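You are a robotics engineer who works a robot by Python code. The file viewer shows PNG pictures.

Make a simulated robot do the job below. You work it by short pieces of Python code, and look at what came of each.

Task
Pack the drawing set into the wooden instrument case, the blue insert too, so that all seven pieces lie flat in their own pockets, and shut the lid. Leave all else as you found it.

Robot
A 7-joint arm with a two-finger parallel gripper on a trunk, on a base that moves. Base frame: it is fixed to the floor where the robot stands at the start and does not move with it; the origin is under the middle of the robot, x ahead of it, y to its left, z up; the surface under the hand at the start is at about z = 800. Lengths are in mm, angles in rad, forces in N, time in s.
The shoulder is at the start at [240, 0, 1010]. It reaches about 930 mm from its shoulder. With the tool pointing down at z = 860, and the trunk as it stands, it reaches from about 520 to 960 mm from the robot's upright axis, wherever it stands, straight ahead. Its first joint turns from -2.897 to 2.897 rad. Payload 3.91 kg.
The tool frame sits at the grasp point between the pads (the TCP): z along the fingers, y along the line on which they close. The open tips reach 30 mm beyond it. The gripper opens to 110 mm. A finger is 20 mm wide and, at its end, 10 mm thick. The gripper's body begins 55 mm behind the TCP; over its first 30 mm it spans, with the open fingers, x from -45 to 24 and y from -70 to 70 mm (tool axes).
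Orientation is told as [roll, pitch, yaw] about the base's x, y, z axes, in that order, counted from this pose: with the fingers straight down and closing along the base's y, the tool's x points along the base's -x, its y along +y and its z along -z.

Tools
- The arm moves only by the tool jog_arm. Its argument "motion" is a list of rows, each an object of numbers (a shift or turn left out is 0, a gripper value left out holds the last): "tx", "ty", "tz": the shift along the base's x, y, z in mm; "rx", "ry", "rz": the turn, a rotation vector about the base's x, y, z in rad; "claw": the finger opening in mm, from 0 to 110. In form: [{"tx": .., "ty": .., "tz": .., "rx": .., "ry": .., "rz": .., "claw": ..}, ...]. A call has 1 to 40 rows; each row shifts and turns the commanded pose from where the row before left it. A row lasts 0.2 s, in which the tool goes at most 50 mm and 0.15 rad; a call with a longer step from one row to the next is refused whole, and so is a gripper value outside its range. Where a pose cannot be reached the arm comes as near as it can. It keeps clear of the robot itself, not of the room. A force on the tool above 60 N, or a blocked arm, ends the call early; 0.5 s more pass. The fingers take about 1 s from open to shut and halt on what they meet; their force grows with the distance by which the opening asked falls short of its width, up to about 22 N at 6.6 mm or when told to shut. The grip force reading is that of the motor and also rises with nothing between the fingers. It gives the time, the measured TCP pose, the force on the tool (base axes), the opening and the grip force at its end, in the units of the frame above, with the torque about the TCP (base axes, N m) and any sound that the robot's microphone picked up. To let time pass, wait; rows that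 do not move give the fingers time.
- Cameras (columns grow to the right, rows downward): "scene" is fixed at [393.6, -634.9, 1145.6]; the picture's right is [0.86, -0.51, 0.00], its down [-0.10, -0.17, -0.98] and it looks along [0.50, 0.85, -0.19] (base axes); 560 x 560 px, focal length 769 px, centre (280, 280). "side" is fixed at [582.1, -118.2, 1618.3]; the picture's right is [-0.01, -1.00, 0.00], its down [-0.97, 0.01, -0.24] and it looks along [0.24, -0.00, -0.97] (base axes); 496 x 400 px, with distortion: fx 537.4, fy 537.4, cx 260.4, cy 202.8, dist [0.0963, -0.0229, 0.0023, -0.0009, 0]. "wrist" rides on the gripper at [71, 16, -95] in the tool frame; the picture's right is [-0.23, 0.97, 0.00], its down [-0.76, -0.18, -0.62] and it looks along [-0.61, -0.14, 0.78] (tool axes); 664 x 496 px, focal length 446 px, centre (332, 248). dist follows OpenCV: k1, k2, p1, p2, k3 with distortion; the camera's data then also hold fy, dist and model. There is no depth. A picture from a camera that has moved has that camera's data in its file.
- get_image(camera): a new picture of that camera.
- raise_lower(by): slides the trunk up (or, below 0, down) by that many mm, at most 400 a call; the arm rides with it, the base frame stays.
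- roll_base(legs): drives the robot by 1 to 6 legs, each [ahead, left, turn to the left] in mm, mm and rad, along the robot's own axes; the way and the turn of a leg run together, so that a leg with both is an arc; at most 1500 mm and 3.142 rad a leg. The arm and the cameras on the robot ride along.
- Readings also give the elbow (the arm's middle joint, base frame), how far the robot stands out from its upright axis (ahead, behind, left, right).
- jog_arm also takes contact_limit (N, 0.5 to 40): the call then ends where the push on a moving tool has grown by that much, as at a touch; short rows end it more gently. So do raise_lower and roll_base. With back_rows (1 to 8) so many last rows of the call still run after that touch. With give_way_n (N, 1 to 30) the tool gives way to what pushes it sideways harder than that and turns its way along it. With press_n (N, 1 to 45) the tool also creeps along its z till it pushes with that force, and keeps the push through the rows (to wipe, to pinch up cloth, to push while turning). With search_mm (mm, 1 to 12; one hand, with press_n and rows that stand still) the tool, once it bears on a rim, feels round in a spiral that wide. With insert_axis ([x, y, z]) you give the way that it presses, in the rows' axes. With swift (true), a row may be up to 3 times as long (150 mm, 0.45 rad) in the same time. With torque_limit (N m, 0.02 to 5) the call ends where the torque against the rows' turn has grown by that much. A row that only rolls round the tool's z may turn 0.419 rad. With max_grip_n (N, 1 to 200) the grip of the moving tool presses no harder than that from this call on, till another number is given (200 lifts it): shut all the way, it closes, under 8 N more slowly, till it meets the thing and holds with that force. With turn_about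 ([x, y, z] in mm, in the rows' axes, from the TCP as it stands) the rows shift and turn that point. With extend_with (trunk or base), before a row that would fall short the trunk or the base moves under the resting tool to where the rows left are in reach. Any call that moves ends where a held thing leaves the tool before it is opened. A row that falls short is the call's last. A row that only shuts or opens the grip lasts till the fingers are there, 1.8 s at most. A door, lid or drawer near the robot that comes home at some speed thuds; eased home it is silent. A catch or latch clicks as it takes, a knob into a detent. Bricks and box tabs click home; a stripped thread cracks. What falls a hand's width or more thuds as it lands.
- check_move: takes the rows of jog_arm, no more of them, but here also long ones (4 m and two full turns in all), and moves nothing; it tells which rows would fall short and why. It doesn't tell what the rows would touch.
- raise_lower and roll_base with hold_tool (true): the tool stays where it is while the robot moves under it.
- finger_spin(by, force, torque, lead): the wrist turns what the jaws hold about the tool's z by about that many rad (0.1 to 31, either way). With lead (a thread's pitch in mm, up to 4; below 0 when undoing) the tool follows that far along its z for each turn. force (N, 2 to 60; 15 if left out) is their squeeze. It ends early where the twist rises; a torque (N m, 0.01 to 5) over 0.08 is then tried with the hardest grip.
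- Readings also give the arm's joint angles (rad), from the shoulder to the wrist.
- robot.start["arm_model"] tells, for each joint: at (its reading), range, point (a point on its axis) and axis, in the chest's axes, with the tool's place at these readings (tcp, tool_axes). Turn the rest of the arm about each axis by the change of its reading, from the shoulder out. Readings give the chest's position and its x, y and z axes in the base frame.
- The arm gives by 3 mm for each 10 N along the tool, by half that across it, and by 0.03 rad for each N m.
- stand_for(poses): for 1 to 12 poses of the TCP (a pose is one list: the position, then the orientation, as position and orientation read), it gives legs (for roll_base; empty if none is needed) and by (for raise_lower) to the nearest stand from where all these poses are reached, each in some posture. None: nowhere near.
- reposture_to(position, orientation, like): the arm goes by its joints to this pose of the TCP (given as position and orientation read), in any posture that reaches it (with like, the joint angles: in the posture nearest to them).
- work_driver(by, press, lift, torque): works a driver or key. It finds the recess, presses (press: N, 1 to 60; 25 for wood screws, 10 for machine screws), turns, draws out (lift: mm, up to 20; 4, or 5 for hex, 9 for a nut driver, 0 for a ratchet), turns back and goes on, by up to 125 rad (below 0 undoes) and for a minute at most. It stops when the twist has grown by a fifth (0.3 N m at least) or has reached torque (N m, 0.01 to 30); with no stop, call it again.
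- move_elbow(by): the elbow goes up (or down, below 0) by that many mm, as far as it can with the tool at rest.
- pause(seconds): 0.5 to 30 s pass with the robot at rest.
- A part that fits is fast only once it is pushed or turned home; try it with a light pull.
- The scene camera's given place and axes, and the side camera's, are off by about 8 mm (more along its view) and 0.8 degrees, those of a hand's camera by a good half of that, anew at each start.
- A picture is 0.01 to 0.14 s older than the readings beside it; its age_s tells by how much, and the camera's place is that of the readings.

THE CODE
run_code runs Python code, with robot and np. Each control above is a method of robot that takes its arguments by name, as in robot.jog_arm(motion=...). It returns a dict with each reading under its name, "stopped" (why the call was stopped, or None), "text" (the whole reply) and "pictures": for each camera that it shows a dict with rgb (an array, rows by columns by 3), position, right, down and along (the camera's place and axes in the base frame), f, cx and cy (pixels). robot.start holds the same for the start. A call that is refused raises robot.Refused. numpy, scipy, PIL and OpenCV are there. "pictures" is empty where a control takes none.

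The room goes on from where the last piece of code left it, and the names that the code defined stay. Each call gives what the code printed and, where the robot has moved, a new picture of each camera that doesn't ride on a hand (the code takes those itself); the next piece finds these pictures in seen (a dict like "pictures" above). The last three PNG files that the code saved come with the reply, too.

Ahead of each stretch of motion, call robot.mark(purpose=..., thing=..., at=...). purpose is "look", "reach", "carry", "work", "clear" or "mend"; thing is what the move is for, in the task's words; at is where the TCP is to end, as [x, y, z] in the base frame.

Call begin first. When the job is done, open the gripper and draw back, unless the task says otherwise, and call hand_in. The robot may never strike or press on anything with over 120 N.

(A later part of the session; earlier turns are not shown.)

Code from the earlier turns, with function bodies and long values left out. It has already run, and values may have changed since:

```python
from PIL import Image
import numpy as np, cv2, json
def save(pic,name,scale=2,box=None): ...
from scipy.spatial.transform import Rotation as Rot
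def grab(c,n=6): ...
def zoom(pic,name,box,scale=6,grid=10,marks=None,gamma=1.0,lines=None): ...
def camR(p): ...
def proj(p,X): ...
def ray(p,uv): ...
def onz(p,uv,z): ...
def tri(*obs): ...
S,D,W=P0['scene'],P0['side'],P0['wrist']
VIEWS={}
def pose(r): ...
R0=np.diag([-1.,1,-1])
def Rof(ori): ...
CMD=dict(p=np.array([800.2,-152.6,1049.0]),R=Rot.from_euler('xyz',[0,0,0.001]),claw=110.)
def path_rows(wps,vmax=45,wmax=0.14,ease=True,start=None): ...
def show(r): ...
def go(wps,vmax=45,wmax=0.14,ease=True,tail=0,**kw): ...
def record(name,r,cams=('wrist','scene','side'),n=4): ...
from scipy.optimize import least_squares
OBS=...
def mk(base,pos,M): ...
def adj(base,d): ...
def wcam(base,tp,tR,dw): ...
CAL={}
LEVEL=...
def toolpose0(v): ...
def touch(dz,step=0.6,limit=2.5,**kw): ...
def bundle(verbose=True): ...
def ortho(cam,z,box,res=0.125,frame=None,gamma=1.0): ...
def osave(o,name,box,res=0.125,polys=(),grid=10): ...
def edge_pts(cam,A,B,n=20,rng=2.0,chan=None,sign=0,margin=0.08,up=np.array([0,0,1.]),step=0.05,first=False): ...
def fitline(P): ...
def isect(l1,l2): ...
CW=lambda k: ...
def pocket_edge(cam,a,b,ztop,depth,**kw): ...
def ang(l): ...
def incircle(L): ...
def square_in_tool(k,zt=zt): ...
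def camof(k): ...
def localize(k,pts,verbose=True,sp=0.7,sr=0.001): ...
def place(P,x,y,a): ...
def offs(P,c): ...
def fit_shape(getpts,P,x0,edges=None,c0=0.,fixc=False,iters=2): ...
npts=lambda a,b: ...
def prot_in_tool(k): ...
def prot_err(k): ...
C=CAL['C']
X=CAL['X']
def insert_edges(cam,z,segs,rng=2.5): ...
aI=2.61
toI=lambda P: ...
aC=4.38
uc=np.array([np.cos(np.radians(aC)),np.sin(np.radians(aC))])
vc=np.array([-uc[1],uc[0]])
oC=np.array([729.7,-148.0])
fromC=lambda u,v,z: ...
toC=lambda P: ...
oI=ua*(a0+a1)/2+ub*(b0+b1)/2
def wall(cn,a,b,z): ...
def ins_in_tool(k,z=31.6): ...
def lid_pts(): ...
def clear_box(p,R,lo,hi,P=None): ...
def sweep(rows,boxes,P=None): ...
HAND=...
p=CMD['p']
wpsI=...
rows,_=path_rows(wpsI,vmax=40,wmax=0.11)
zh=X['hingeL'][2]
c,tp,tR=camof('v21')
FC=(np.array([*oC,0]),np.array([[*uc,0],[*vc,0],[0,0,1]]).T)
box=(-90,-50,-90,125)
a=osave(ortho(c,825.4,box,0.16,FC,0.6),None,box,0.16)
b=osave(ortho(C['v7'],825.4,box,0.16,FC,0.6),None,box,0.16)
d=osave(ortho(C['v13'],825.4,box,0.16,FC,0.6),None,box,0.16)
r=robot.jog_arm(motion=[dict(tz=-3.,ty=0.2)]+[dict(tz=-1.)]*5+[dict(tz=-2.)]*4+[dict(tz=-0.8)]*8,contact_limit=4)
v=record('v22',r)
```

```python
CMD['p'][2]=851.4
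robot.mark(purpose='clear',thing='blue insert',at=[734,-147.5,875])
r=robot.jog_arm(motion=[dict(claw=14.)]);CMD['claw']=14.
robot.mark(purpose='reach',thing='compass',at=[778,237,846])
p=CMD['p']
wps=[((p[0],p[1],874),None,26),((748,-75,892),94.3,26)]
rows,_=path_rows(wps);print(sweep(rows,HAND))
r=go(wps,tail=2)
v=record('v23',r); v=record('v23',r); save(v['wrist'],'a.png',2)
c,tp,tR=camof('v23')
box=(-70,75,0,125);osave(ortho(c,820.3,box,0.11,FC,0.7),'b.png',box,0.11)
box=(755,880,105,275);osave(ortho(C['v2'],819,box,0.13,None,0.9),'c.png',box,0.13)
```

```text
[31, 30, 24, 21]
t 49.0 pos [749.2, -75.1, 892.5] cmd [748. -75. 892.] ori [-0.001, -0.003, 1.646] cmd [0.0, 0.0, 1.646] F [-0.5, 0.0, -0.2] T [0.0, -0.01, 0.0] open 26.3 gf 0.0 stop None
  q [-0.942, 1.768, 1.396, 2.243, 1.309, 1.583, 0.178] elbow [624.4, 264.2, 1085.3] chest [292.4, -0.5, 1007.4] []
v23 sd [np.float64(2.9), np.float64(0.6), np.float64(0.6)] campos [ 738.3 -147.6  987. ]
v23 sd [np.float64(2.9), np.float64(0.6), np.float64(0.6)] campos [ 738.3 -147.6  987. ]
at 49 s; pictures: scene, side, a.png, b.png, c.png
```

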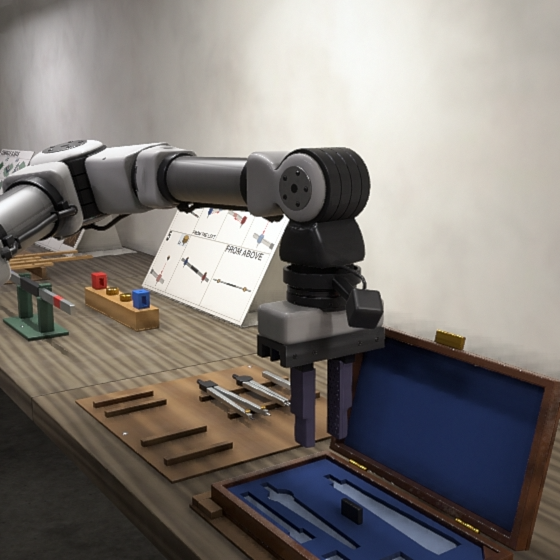

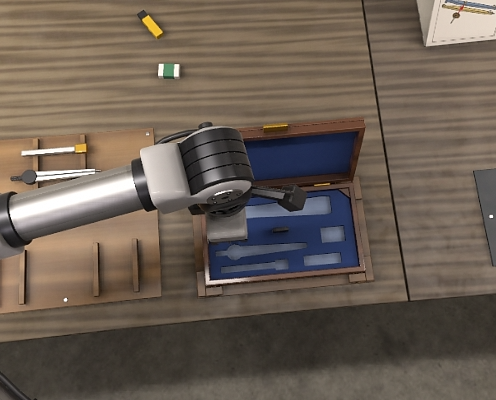

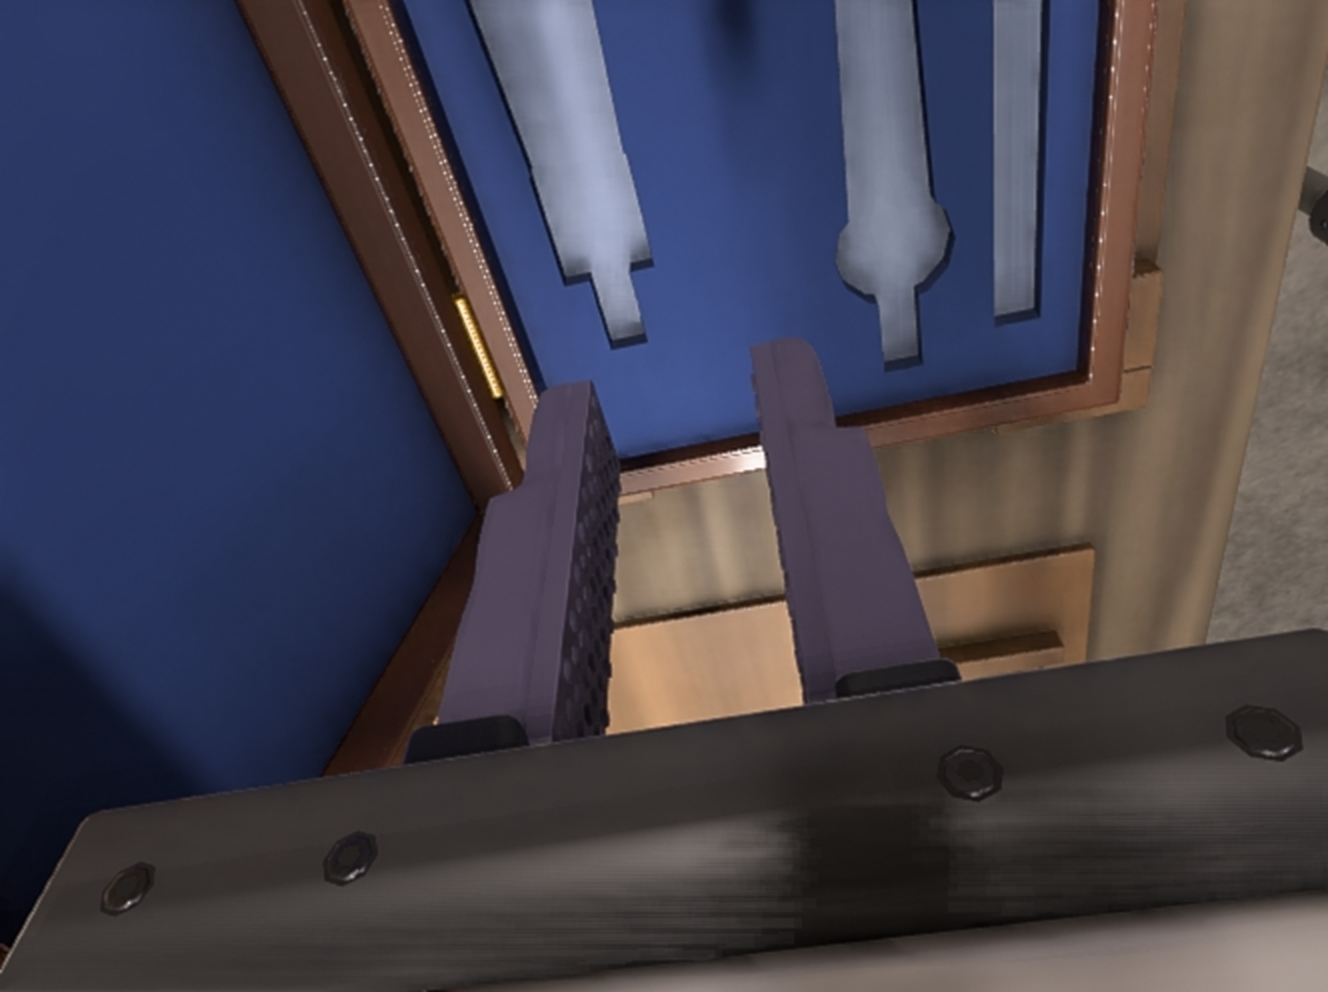

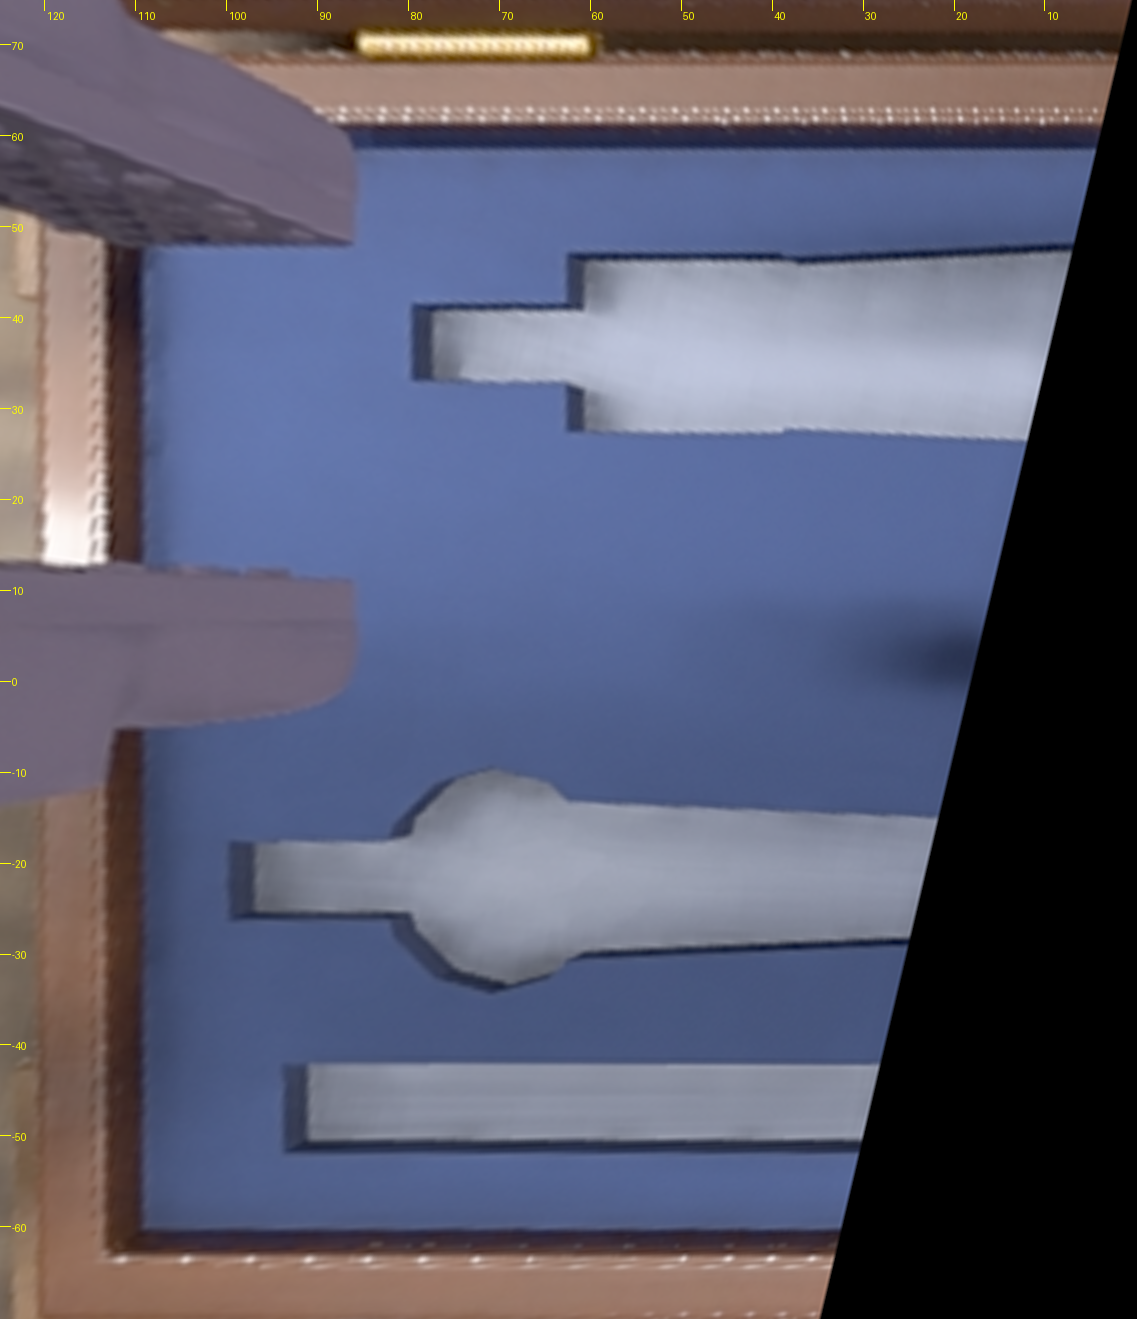

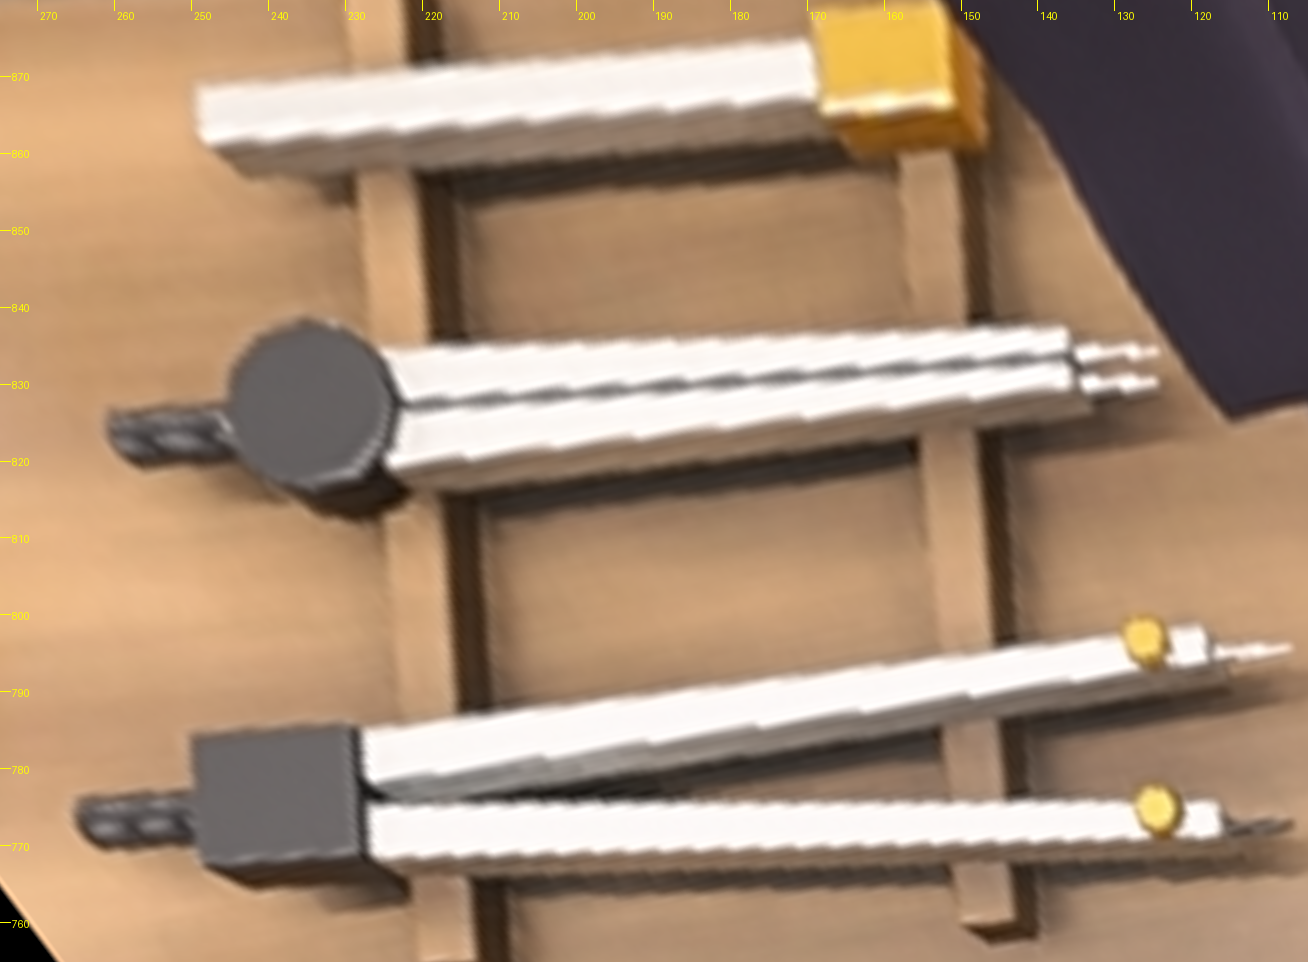

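```python
robot.mark(purpose='reach',thing='compass',at=[776.3,238.7,845])
wps=[((750,30,895),),((774,222,888),94.4),((776.5,238.7,872),94.4)]
rows,_=path_rows(wps);print(sweep(rows,HAND))
r=go(wps,tail=2)
v=record('v24',r); v=record('v24',r); save(v['wrist'],'a.png',2)
zoom(v['wrist'],'b.png',(270,60,420,230),7)
```

```text
[19, 16, 15, 41, 54, 57, 79, 111, 141]
t 51.3 pos [777.2, 240.8, 870.4] cmd [776.5 238.7 872. ] ori [-0.001, -0.003, 1.646] cmd [0.0, 0.0, 1.648] F [-0.9, -0.8, -0.3] T [-0.01, -0.01, -0.02] open 26.3 gf 0.0 stop None
  q [-1.536, 1.625, 1.426, 1.958, 1.466, 1.686, 1.065] elbow [438.2, 360.2, 1030.3] chest [290.9, 0.9, 1008.4] []
v24 sd [np.float64(5.0), np.float64(0.6), np.float64(0.6)] campos [765.9 168.8 966.7]
v24 sd [np.float64(1.2), np.float64(0.6), np.float64(0.6)] campos [765.9 168.8 966.7]
at 51 s; pictures: scene, side, a.png, b.png
```

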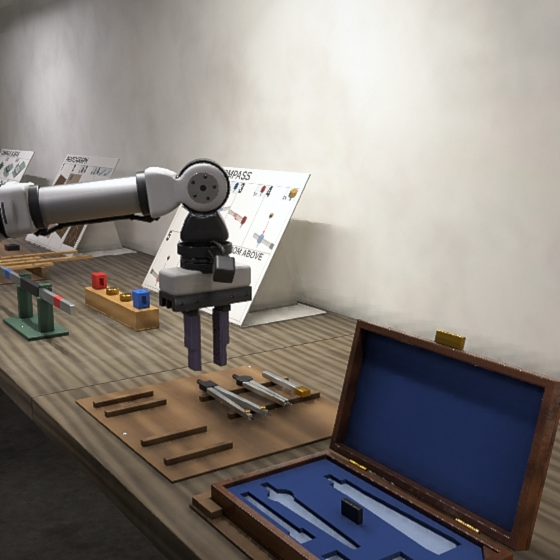

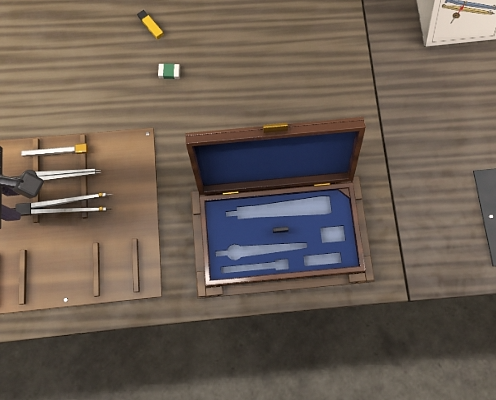

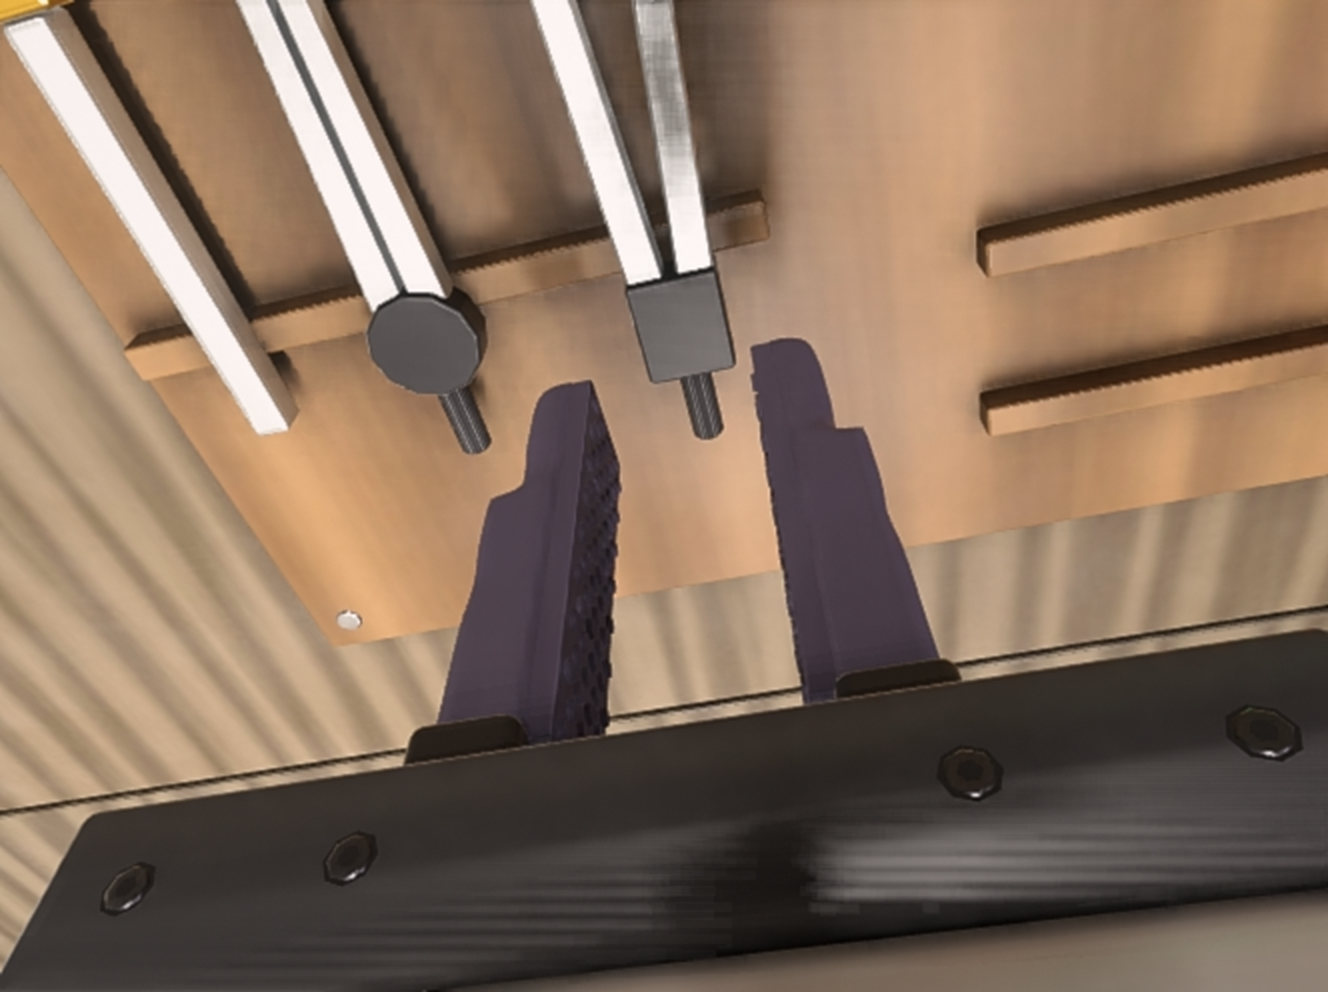

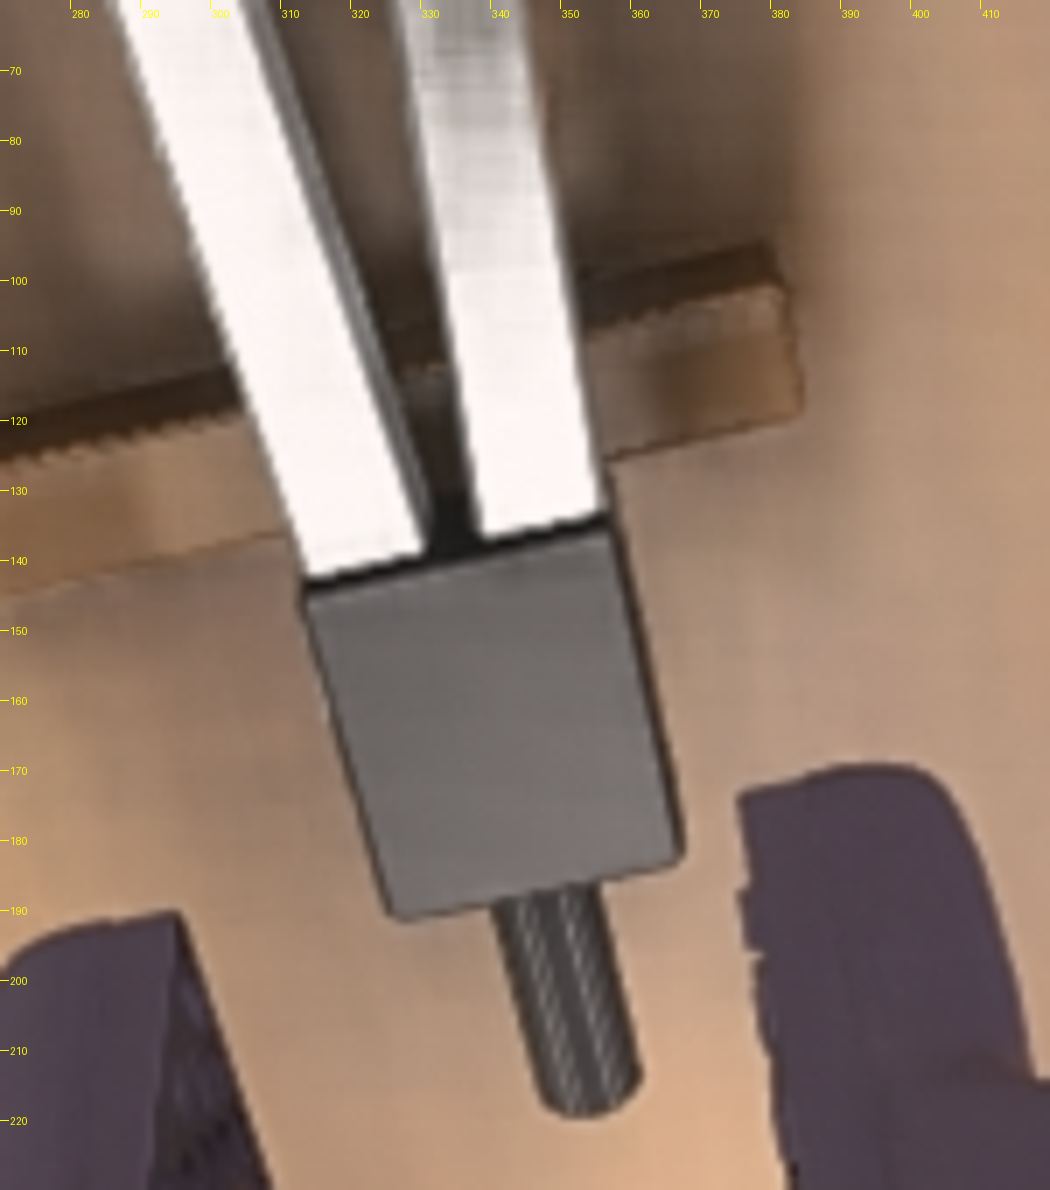

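```python
zoom(VIEWS['v24']['wrist'],'a.png',(100,130,260,325),6)
OBS['cHeadF']['v24']=(313,145);OBS['cH2']=dict(v24=(357.3,135.3),v2=(603,176.3));OBS['cH3']=dict(v24=(367.2,183.2),v2=(630,181));OBS['cH4']=dict(v24=(325.7,191.7),v2=(618.5,200.3))
OBS['divhead']['v24']=(211.8,172);OBS['pinBL']['v24']=(174.4,310)
LEVEL.append(['cHeadF','cH2','cH3','cH4'])
bundle(False);C=CAL['C'];X=CAL['X'];zl=X['ppL'][2]
tp,tR=CAL['TP']['v24'];print(Rot.from_matrix(tR@R0).as_euler('xyz',degrees=True))
for n in ['cHeadF','cH2','cH3','cH4','divhead','penEndN','penEndF','brassA','brassB','railA']: print(n,X[n],(X[n]-tp)@tR)
```

```text
cost 60.42424775501737 S [-10.95  -5.27   4.14] [0.01 0.48 0.61] D [ 1.61  0.11 -0.34] [ 0.26 -0.04 -0.5 ]
W [13.82 -0.32 -9.6 ] [-0.43  0.05  0.1 ] sd [0.4  0.26 0.68] [0.07 0.1  0.08] fing [-1.02 -0.55  0.81]
v0 [ 648.24 -153.89 1049.26] [-0.01  0.21  0.07] [ 0.2   0.49 -0.42]
v1 [ 799.87 -152.2  1048.92] [-0.    0.34  0.89] [-0.04 -0.26 -0.39]
v10 [668.22 102.32 871.91] [ 0.19  0.09 -0.17] [0.   0.14 0.03]
v13 [ 730.79 -201.48  846.96] [-0.09 -0.41 -0.12] [-0.03 -0.01  0.07]
v19 [ 973.81 -157.76  885.26] [-0.11  0.4   0.45] [ 0.47  0.15 -0.1 ]
v2 [ 735.5    20.24 1000.48] [ 0.34 -0.06  0.02] [ 0.36 -0.31  0.99]
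v24 [776.78 241.19 871.46] [0.04 1.06 0.07] [ 0.04 -0.02  0.22]
v3 [688.66 230.85 885.32] [-0.16 -0.41  0.4 ] [-0.48  0.01 -0.55]
v4 [690.7  232.94 841.77] [ 1.13 -0.58 -0.63] [-0.09 -0.17  0.56]
v7 [715.52 -85.92 867.61] [-0.3  -0.01 -0.22] [-0.03  0.09  0.12]
v8 [717.1  -85.77 844.8 ] [-0.42 -0.27 -0.58] [-0.04  0.04 -0.01]
fingres [ 0.2  -0.89  0.28 -0.09  0.81  1.53  0.52  1.55  0.26 -0.26 -0.24 -0.47 -0.76  0.01]
toolres [-0.1   0.01  0.55  0.22 -0.62  0.21 -0.06  0.12  0.3   0.26  0.55 -0.39]
[ 0.02 -0.06 94.29]
cHeadF [784.98 227.71 819.91] [14.11 -7.19 51.53]
cH2 [767.99 226.43 819.89] [14.11  9.85 51.55]
cH3 [766.61 247.36 819.95] [-6.86  9.66 51.52]
cH4 [783.58 248.78 819.94] [-7.01 -7.37 51.52]
divhead [826.17 232.76 820.33] [ 12.15 -48.64  51.1 ]
penEndN [860.91 247.85 819.7 ] [ -0.3  -84.41  51.73]
penEndF [868.12 248.44 819.65] [ -0.34 -91.65  51.78]
brassA [773.74 123.24 821.31] [117.45  11.84  50.02]
brassB [795.62 124.92 821.3 ] [117.41 -10.11  50.02]
railA [636.47 234.51 811.49] [ -3.77 140.4   60.02]
at 51 s; pictures: a.png
```

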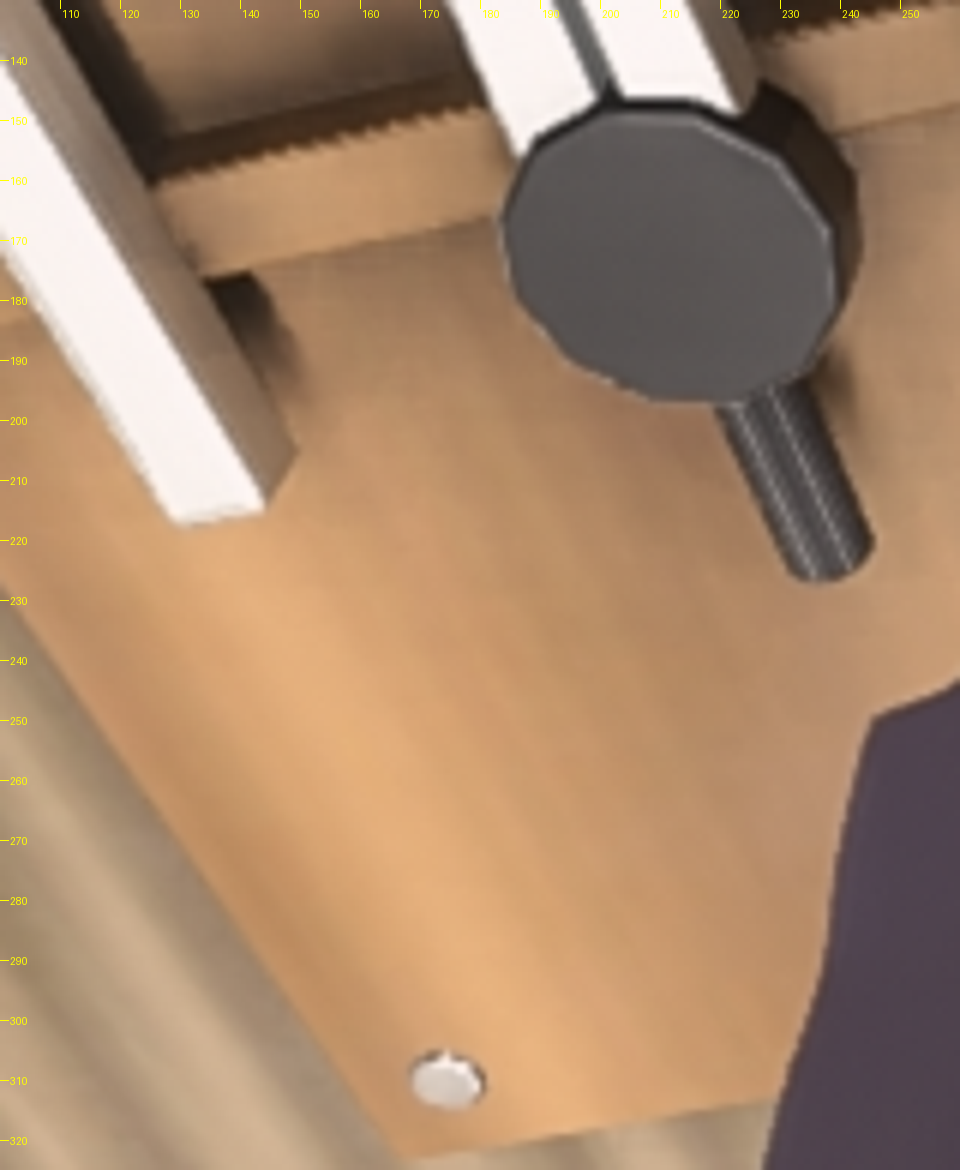

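```python
p=CMD['p']
r=go([((p[0]-0.9,p[1]-2.6,853),94.55),((p[0]-0.9,p[1]-2.6,845.6),94.55)],vmax=14,tail=2)
v=record('v25',r); v=record('v25',r)
zoom(v['wrist'],'b.png',(270,100,420,270),7,gamma=0.8)
c,tp,tR=camof('v25');print({n:proj(c,X[n]) for n in ['cHeadF','cH2','cH3','cH4','divhead','pinBL']})
zoom(v['wrist'],'a.png',(60,160,260,400),5)
```

```text
t 52.4 pos [775.0, 237.7, 846.1] cmd [775.6 236.1 845.6] ori [0.001, -0.002, 1.654] cmd [0.0, 0.0, 1.65] F [0.0, 0.5, 0.5] T [0.04, 0.01, -0.01] open 26.3 gf 0.2 stop None
  q [-1.541, 1.597, 1.471, 1.984, 1.508, 1.655, 1.044] elbow [437.3, 359.0, 1020.1] chest [290.9, 0.9, 1008.4] []
v25 sd [np.float64(4.2), np.float64(0.6), np.float64(0.6)] campos [763.6 165.  940.4]
v25 sd [np.float64(4.4), np.float64(0.6), np.float64(0.6)] campos [763.6 165.  940.4]
{'cHeadF': array([307.43, 190.4 ]), 'cH2': array([356.92, 180.45]), 'cH3': array([367.22, 230.17]), 'cH4': array([321.56, 238.92]), 'divhead': array([194.96, 218.47]), 'pinBL': array([158.55, 351.96])}
at 52 s; pictures: scene, side, b.png, a.png
```

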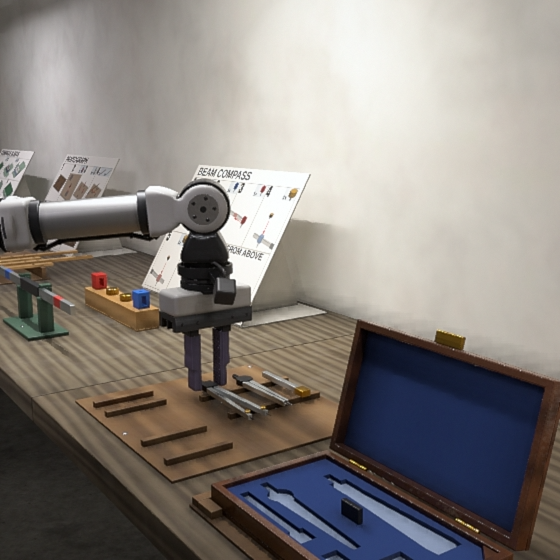

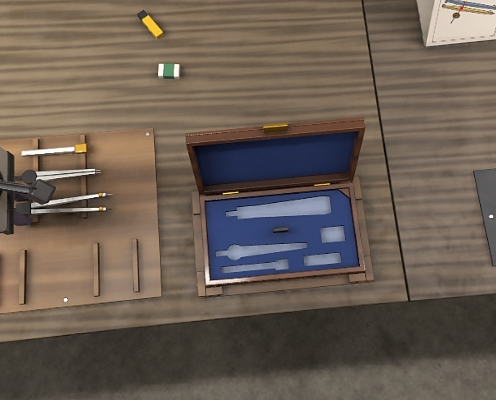

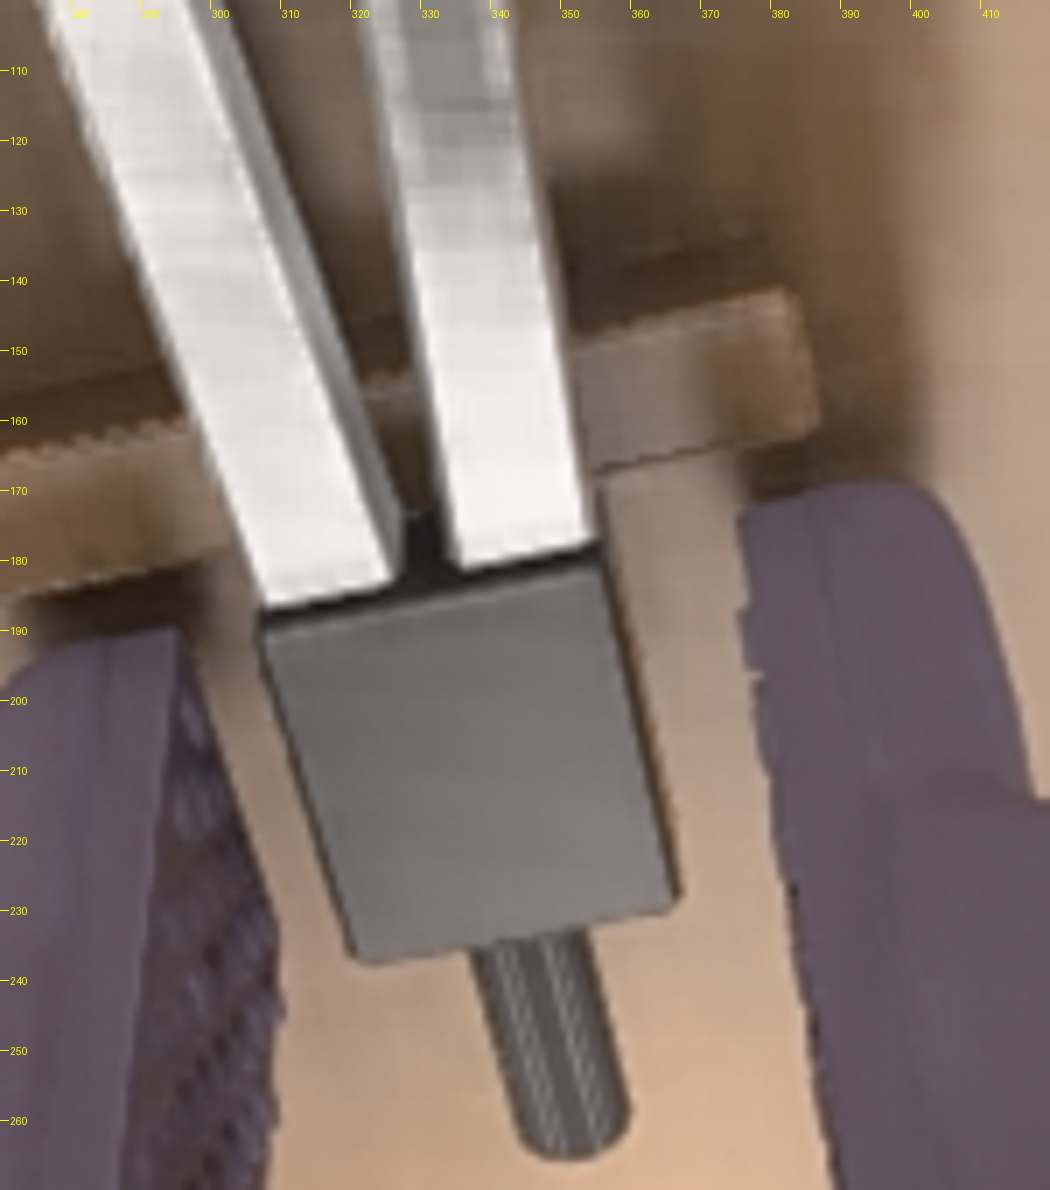

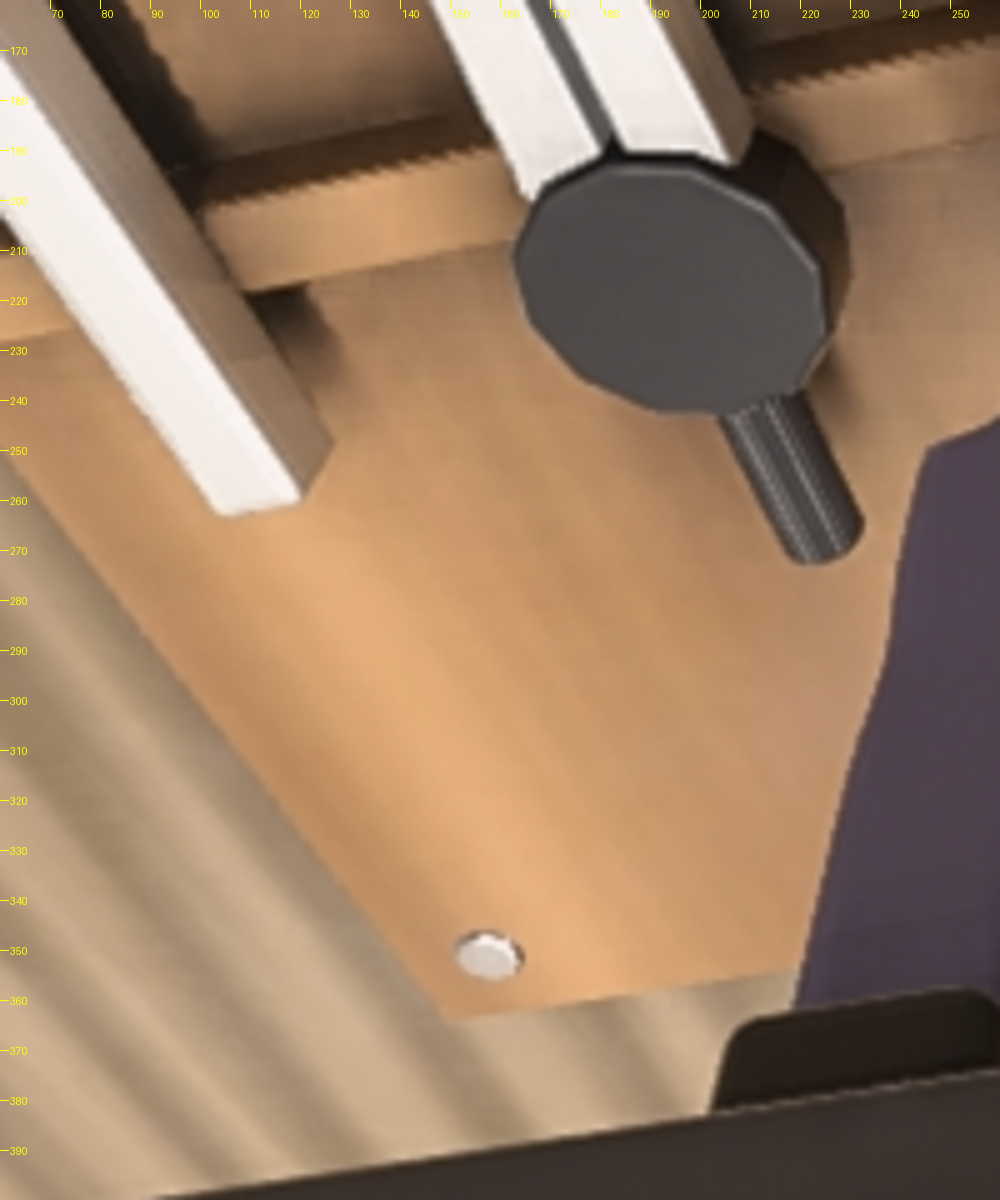

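```python
tp,tR=localize('v25',[(X['cHeadF'],(306.8,190.3)),(X['cH2'],(356.2,180)),(X['cH3'],(366.7,229.7)),(X['cH4'],(320.7,238.3)),(X['divhead'],(194,217.8)),(X['pinBL'],(157.8,351.3))])
print({n:(X[n]-tp)@tR for n in ['cHeadF','cH2','cH3','cH4','brassA','brassB']})
r=robot.jog_arm(motion=[dict(claw=0.),dict(tz=0.),dict(tz=0.)]);CMD['claw']=0.;show(r)
v=record('v26',r); v=record('v26',r)
zc=((X['cH2']-tp)@tR)[2]
box2=(-30,72,-25,25);osave(ortho(CW('v26'),zc,box2,0.08,None,0.8),'b.png',box2,0.08,grid=5)
zi=820.3
box=(-70,75,-120,125);osave(ortho(dict(C['D'],rgb=v['side']['rgb']),zi,box,0.2,FC,0.7),'a.png',box,0.2)
```

```text
v25 tcp [774.53 237.2  845.78] d [-0.23  0.2   0.05] [ 0.17 -0.12  0.33] res px [-0.13 -0.43 -0.03 -0.07 -0.18  0.01  0.14  0.15  0.16  0.14  0.14  0.28] rpy [ 0.04 -0.09 94.68]
{'cHeadF': array([10.36, -9.66, 25.85]), 'cH2': array([10.24,  7.37, 25.88]), 'cH3': array([-10.73,   7.04,  25.86]), 'cH4': array([-10.76,  -9.99,  25.86]), 'brassA': array([113.56,  10.08,  24.29]), 'brassB': array([113.67, -11.87,  24.28])}
t 53.6 pos [775.1, 238.0, 846.0] cmd [775.6 236.1 845.6] ori [0.001, -0.004, 1.654] cmd [0.0, 0.0, 1.65] F [0.7, 1.0, 0.2] T [0.02, 0.0, 0.01] open 16.7 gf 22.2 stop None
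  q [-1.541, 1.597, 1.471, 1.983, 1.508, 1.655, 1.044] elbow [437.3, 359.0, 1020.1] chest [290.9, 0.9, 1008.4] []
v26 sd [np.float64(2.5), np.float64(0.6), np.float64(0.6)] campos [763.7 165.2 940.4]
v26 sd [np.float64(4.5), np.float64(0.6), np.float64(0.6)] campos [763.7 165.2 940.4]
at 54 s; pictures: scene, side, b.png, a.png
```

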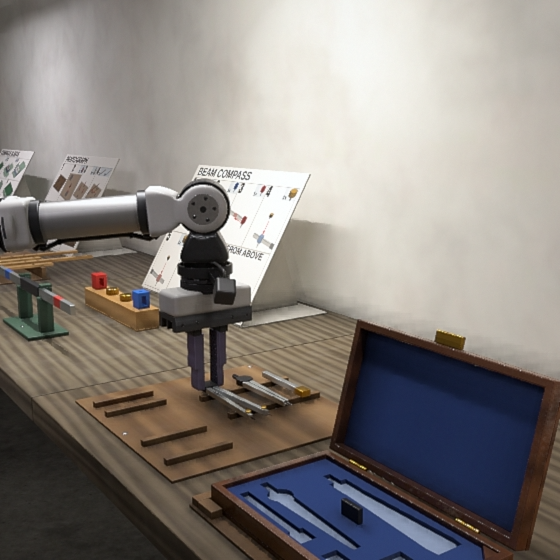

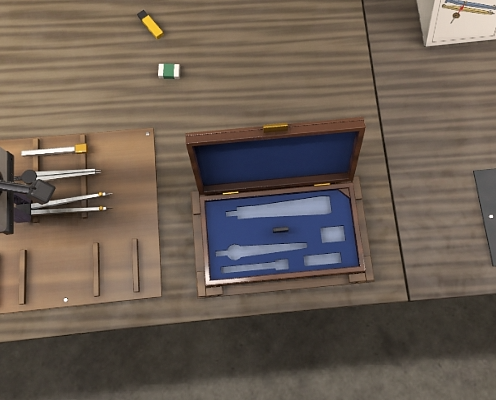

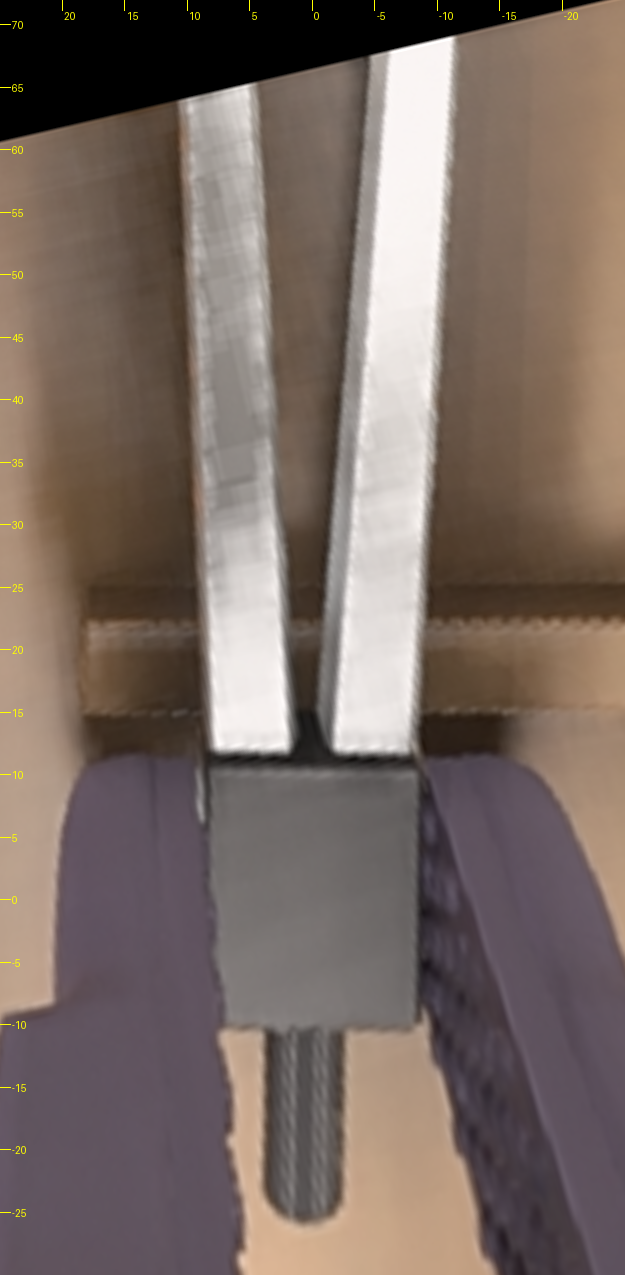

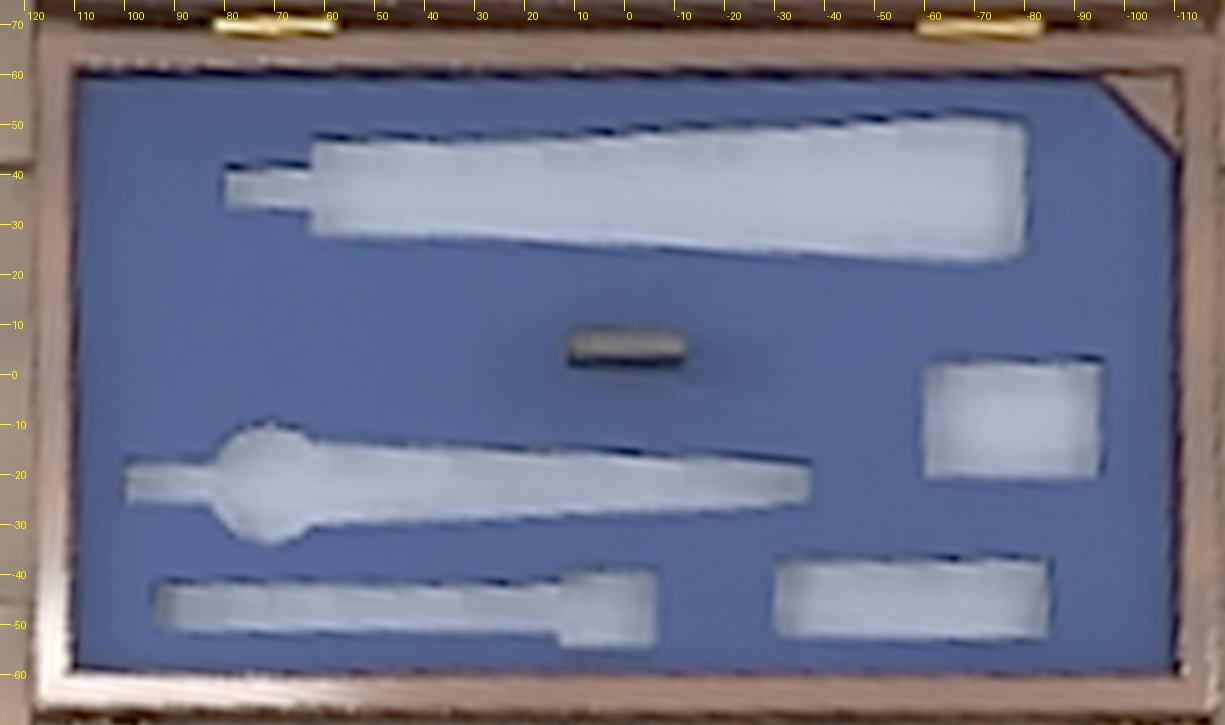

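```python
MP=dict(cu=38.,c0=79.9,cw0=4.25,c1=62.9,cw1=9.75,cw2=9.4,cw3=15.,du=-21.1,d0=99.9,dw0=4.25,dw1=8.5,dw2=5.,d3=-38.,dw3=3.8,pu=-46.1,p0=93.9,pw0=4.9,p1=12.4,pw1=7.85,p2=-6.9,lu=-44.05,lw=7.82,l0=-30.3,l1=-85.5,eu=-8.1,ew=11.65,e0=-60.2,e1=-95.5,c4=-79.6,dep=4.45)
def mapsegs(m,which='cdple'):
    S_=[]
    def side(ax,v0,w0,v1,w1): # v0>v1; inside on the left
        S_.append(((ax+w1,v1),(ax+w0,v0)));S_.append(((ax-w0,v0),(ax-w1,v1)))
    def top(ax,v_,w0,w1): S_.append(((ax+w1,v_),(ax+w0,v_)))
    def bot(ax,v_,w): S_.append(((ax-w,v_),(ax+w,v_)))
    if 'c' in which:
        a=m['cu'];top(a,m['c0'],-m['cw0'],m['cw0']);side(a,m['c0']-3,m['cw0'],m['c1'],m['cw0']);top(a,m['c1'],m['cw0']+1,m['cw1']);top(a,m['c1'],-m['cw1'],-m['cw0']-1);side(a,m['c1']-3,m['cw1'],40,m['cw1']);side(a,38,m['cw2'],-62,m['cw3']);bot(a,m['c4'],12)
    if 'd' in which:
        a=m['du'];top(a,m['d0'],-m['dw0'],m['dw0']);side(a,m['d0']-3,m['dw0'],83,m['dw0']);side(a,61,m['dw1'],-25,m['dw2']);bot(a,m['d3'],m['dw3'])
    if 'p' in which:
        a=m['pu'];top(a,m['p0'],-m['pw0'],m['pw0']);side(a,m['p0']-3,m['pw0'],m['p1']+1,m['pw0']);side(a,m['p1']-3,m['pw1'],m['p2'],m['pw1']);bot(a,m['p2'],m['pw1'])
    for k in 'le':
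        if k in which:
            a=m[k+'u'];w=m[k+'w'];top(a,m[k+'0'],-w,w);side(a,m[k+'0']-2,w,m[k+'1'],w);bot(a,m[k+'1'],w)
    return np.array(S_)
def handmask(op):
    cw=wcam(W,np.zeros(3),np.eye(3),CAL['dw']);m=np.zeros((496,664),np.uint8)
    import itertools
    for s in (-1,1):
        for (y1,z0,z1) in ((11,0,30),(16,-55,5)):
            P=np.array(list(itertools.product((-10.5,11.5),(s*(op/2-0.5),s*(op/2+y1)),(z0,z1))));cv2.fillConvexPoly(m,cv2.convexHull(proj(cw,P).astype(np.int32)),1)
    cv2.fillConvexPoly(m,np.array([(0,408),(664,305),(664,496),(0,496)],np.int32),1)
    return cv2.dilate(m,np.ones((5,5),np.uint8))
def seg_obs(cam,segs,pose,z,dep,mask=None,rng=1.2):
    """pixels of the pale floor's rim for map segments placed at pose (x,y,deg)"""
    out=[]
    for i,(a,b) in enumerate(segs):
        A,B=place([a,b],*pose);u=(B-A)/np.linalg.norm(B-A);far=(cam['position'][:2]-A)@[-u[1],u[0]]>0
        P=edge_pts(cam,[*A,z-dep*far],[*B,z-dep*far],n=max(4,int(np.linalg.norm(B-A)/3)),rng=rng,chan=(1,0.5,0),sign=1,margin=0.15 if np.linalg.norm(B-A)<25 else 0.03)
        if len(P)==0: continue
        uv=proj(cam,P)
        if mask is not None: uv=uv[mask[uv[:,1].astype(int),uv[:,0].astype(int)]==0]
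        if len(uv): out.append((i,far,uv))
    return out
def seg_res(cam,segs,obs,pose,z,dep):
    o=[]
    for i,far,uv in obs:
        A,B=place(segs[i],*pose);u=(B-A)/np.linalg.norm(B-A);o.append((onz(cam,uv,z-dep*far)[:,:2]-A)@[u[1],-u[0]])
    return np.concatenate(o)
mv={'v19':(C['v19'],[*oI,aI+90,807.5],handmask(22)),'v22':(camof('v22')[0],[*oC,aC,820.3],handmask(5.4)),'v23':(camof('v23')[0],[*(oC-0.8*uc-0.3*vc),aC,820.3],handmask(26.3)),'v1':(C['v1'],[*oI,aI+90,807.5],None),'D':(dict(C['D'],rgb=VIEWS['v26']['side']['rgb']),[*(oC-0.3*uc-0.3*vc),aC,820.3],None)}
m1=np.zeros((496,664),np.uint8);m1[:232]=1;mv['v1']=(mv['v1'][0],mv['v1'][1],m1)
keys=list(MP);x=np.r_[[MP[k] for k in keys],np.concatenate([mv[k][1] for k in mv])];x0=x.copy()
for it in range(2):
    m=dict(zip(keys,x));segs=mapsegs(m)
    ob={k:seg_obs(mv[k][0],segs,x[len(keys)+4*j:][:3],x[len(keys)+4*j+3],m['dep'],mv[k][2],rng=1.6 if it==0 else 1.0) for j,k in enumerate(mv)}
    def res(x):
        m=dict(zip(keys,x));segs=mapsegs(m)
        o=[seg_res(mv[k][0],segs,ob[k],x[len(keys)+4*j:][:3],x[len(keys)+4*j+3],m['dep'])/(0.1 if k not in('D','v1') else 0.3) for j,k in enumerate(mv)]
        o+=[(x[:len(keys)]-x0[:len(keys)])/0.7,(x[len(keys):len(keys)+4]-x0[len(keys):len(keys)+4])/[0.05,0.05,0.01,0.1]]
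        return np.concatenate(o)
    s=least_squares(res,x,loss='cauchy');x=s.x
MP=dict(zip(keys,x));print({k:round(float(v),2) for k,v in MP.items()},np.median(np.abs(s.fun)))
for j,k in enumerate(mv): q=x[len(keys)+4*j:][:4];print(k,q,toC(q[:2]))
```

```text
{'cu': 37.99, 'c0': 79.57, 'cw0': 4.2, 'c1': 62.55, 'cw1': 9.83, 'cw2': 9.4, 'cw3': 14.38, 'du': -21.0, 'd0': 99.47, 'dw0': 4.18, 'dw1': 8.51, 'dw2': 4.85, 'd3': -37.76, 'dw3': 3.8, 'pu': -46.01, 'p0': 93.51, 'pw0': 4.79, 'p1': 12.4, 'pw1': 7.77, 'p2': -6.78, 'lu': -44.06, 'lw': 7.78, 'l0': -30.33, 'l1': -85.56, 'eu': -8.01, 'ew': 11.72, 'e0': -60.3, 'e1': -95.6, 'c4': -80.48, 'dep': 3.98} 0.3785675652839947
v19 [ 973.71 -162.32   92.62  807.49] [242.2  -32.92]
v22 [ 729.76 -148.57    4.26  820.64] [ 0.02 -0.57]
v23 [ 728.94 -148.31    4.34  820.62] [-0.78 -0.25]
v1 [ 974.41 -162.36   92.7   806.81] [242.89 -33.01]
D [ 729.11 -147.78    4.26  820.43] [-0.58  0.26]
at 54 s; pictures: none, as the robot has not moved
```

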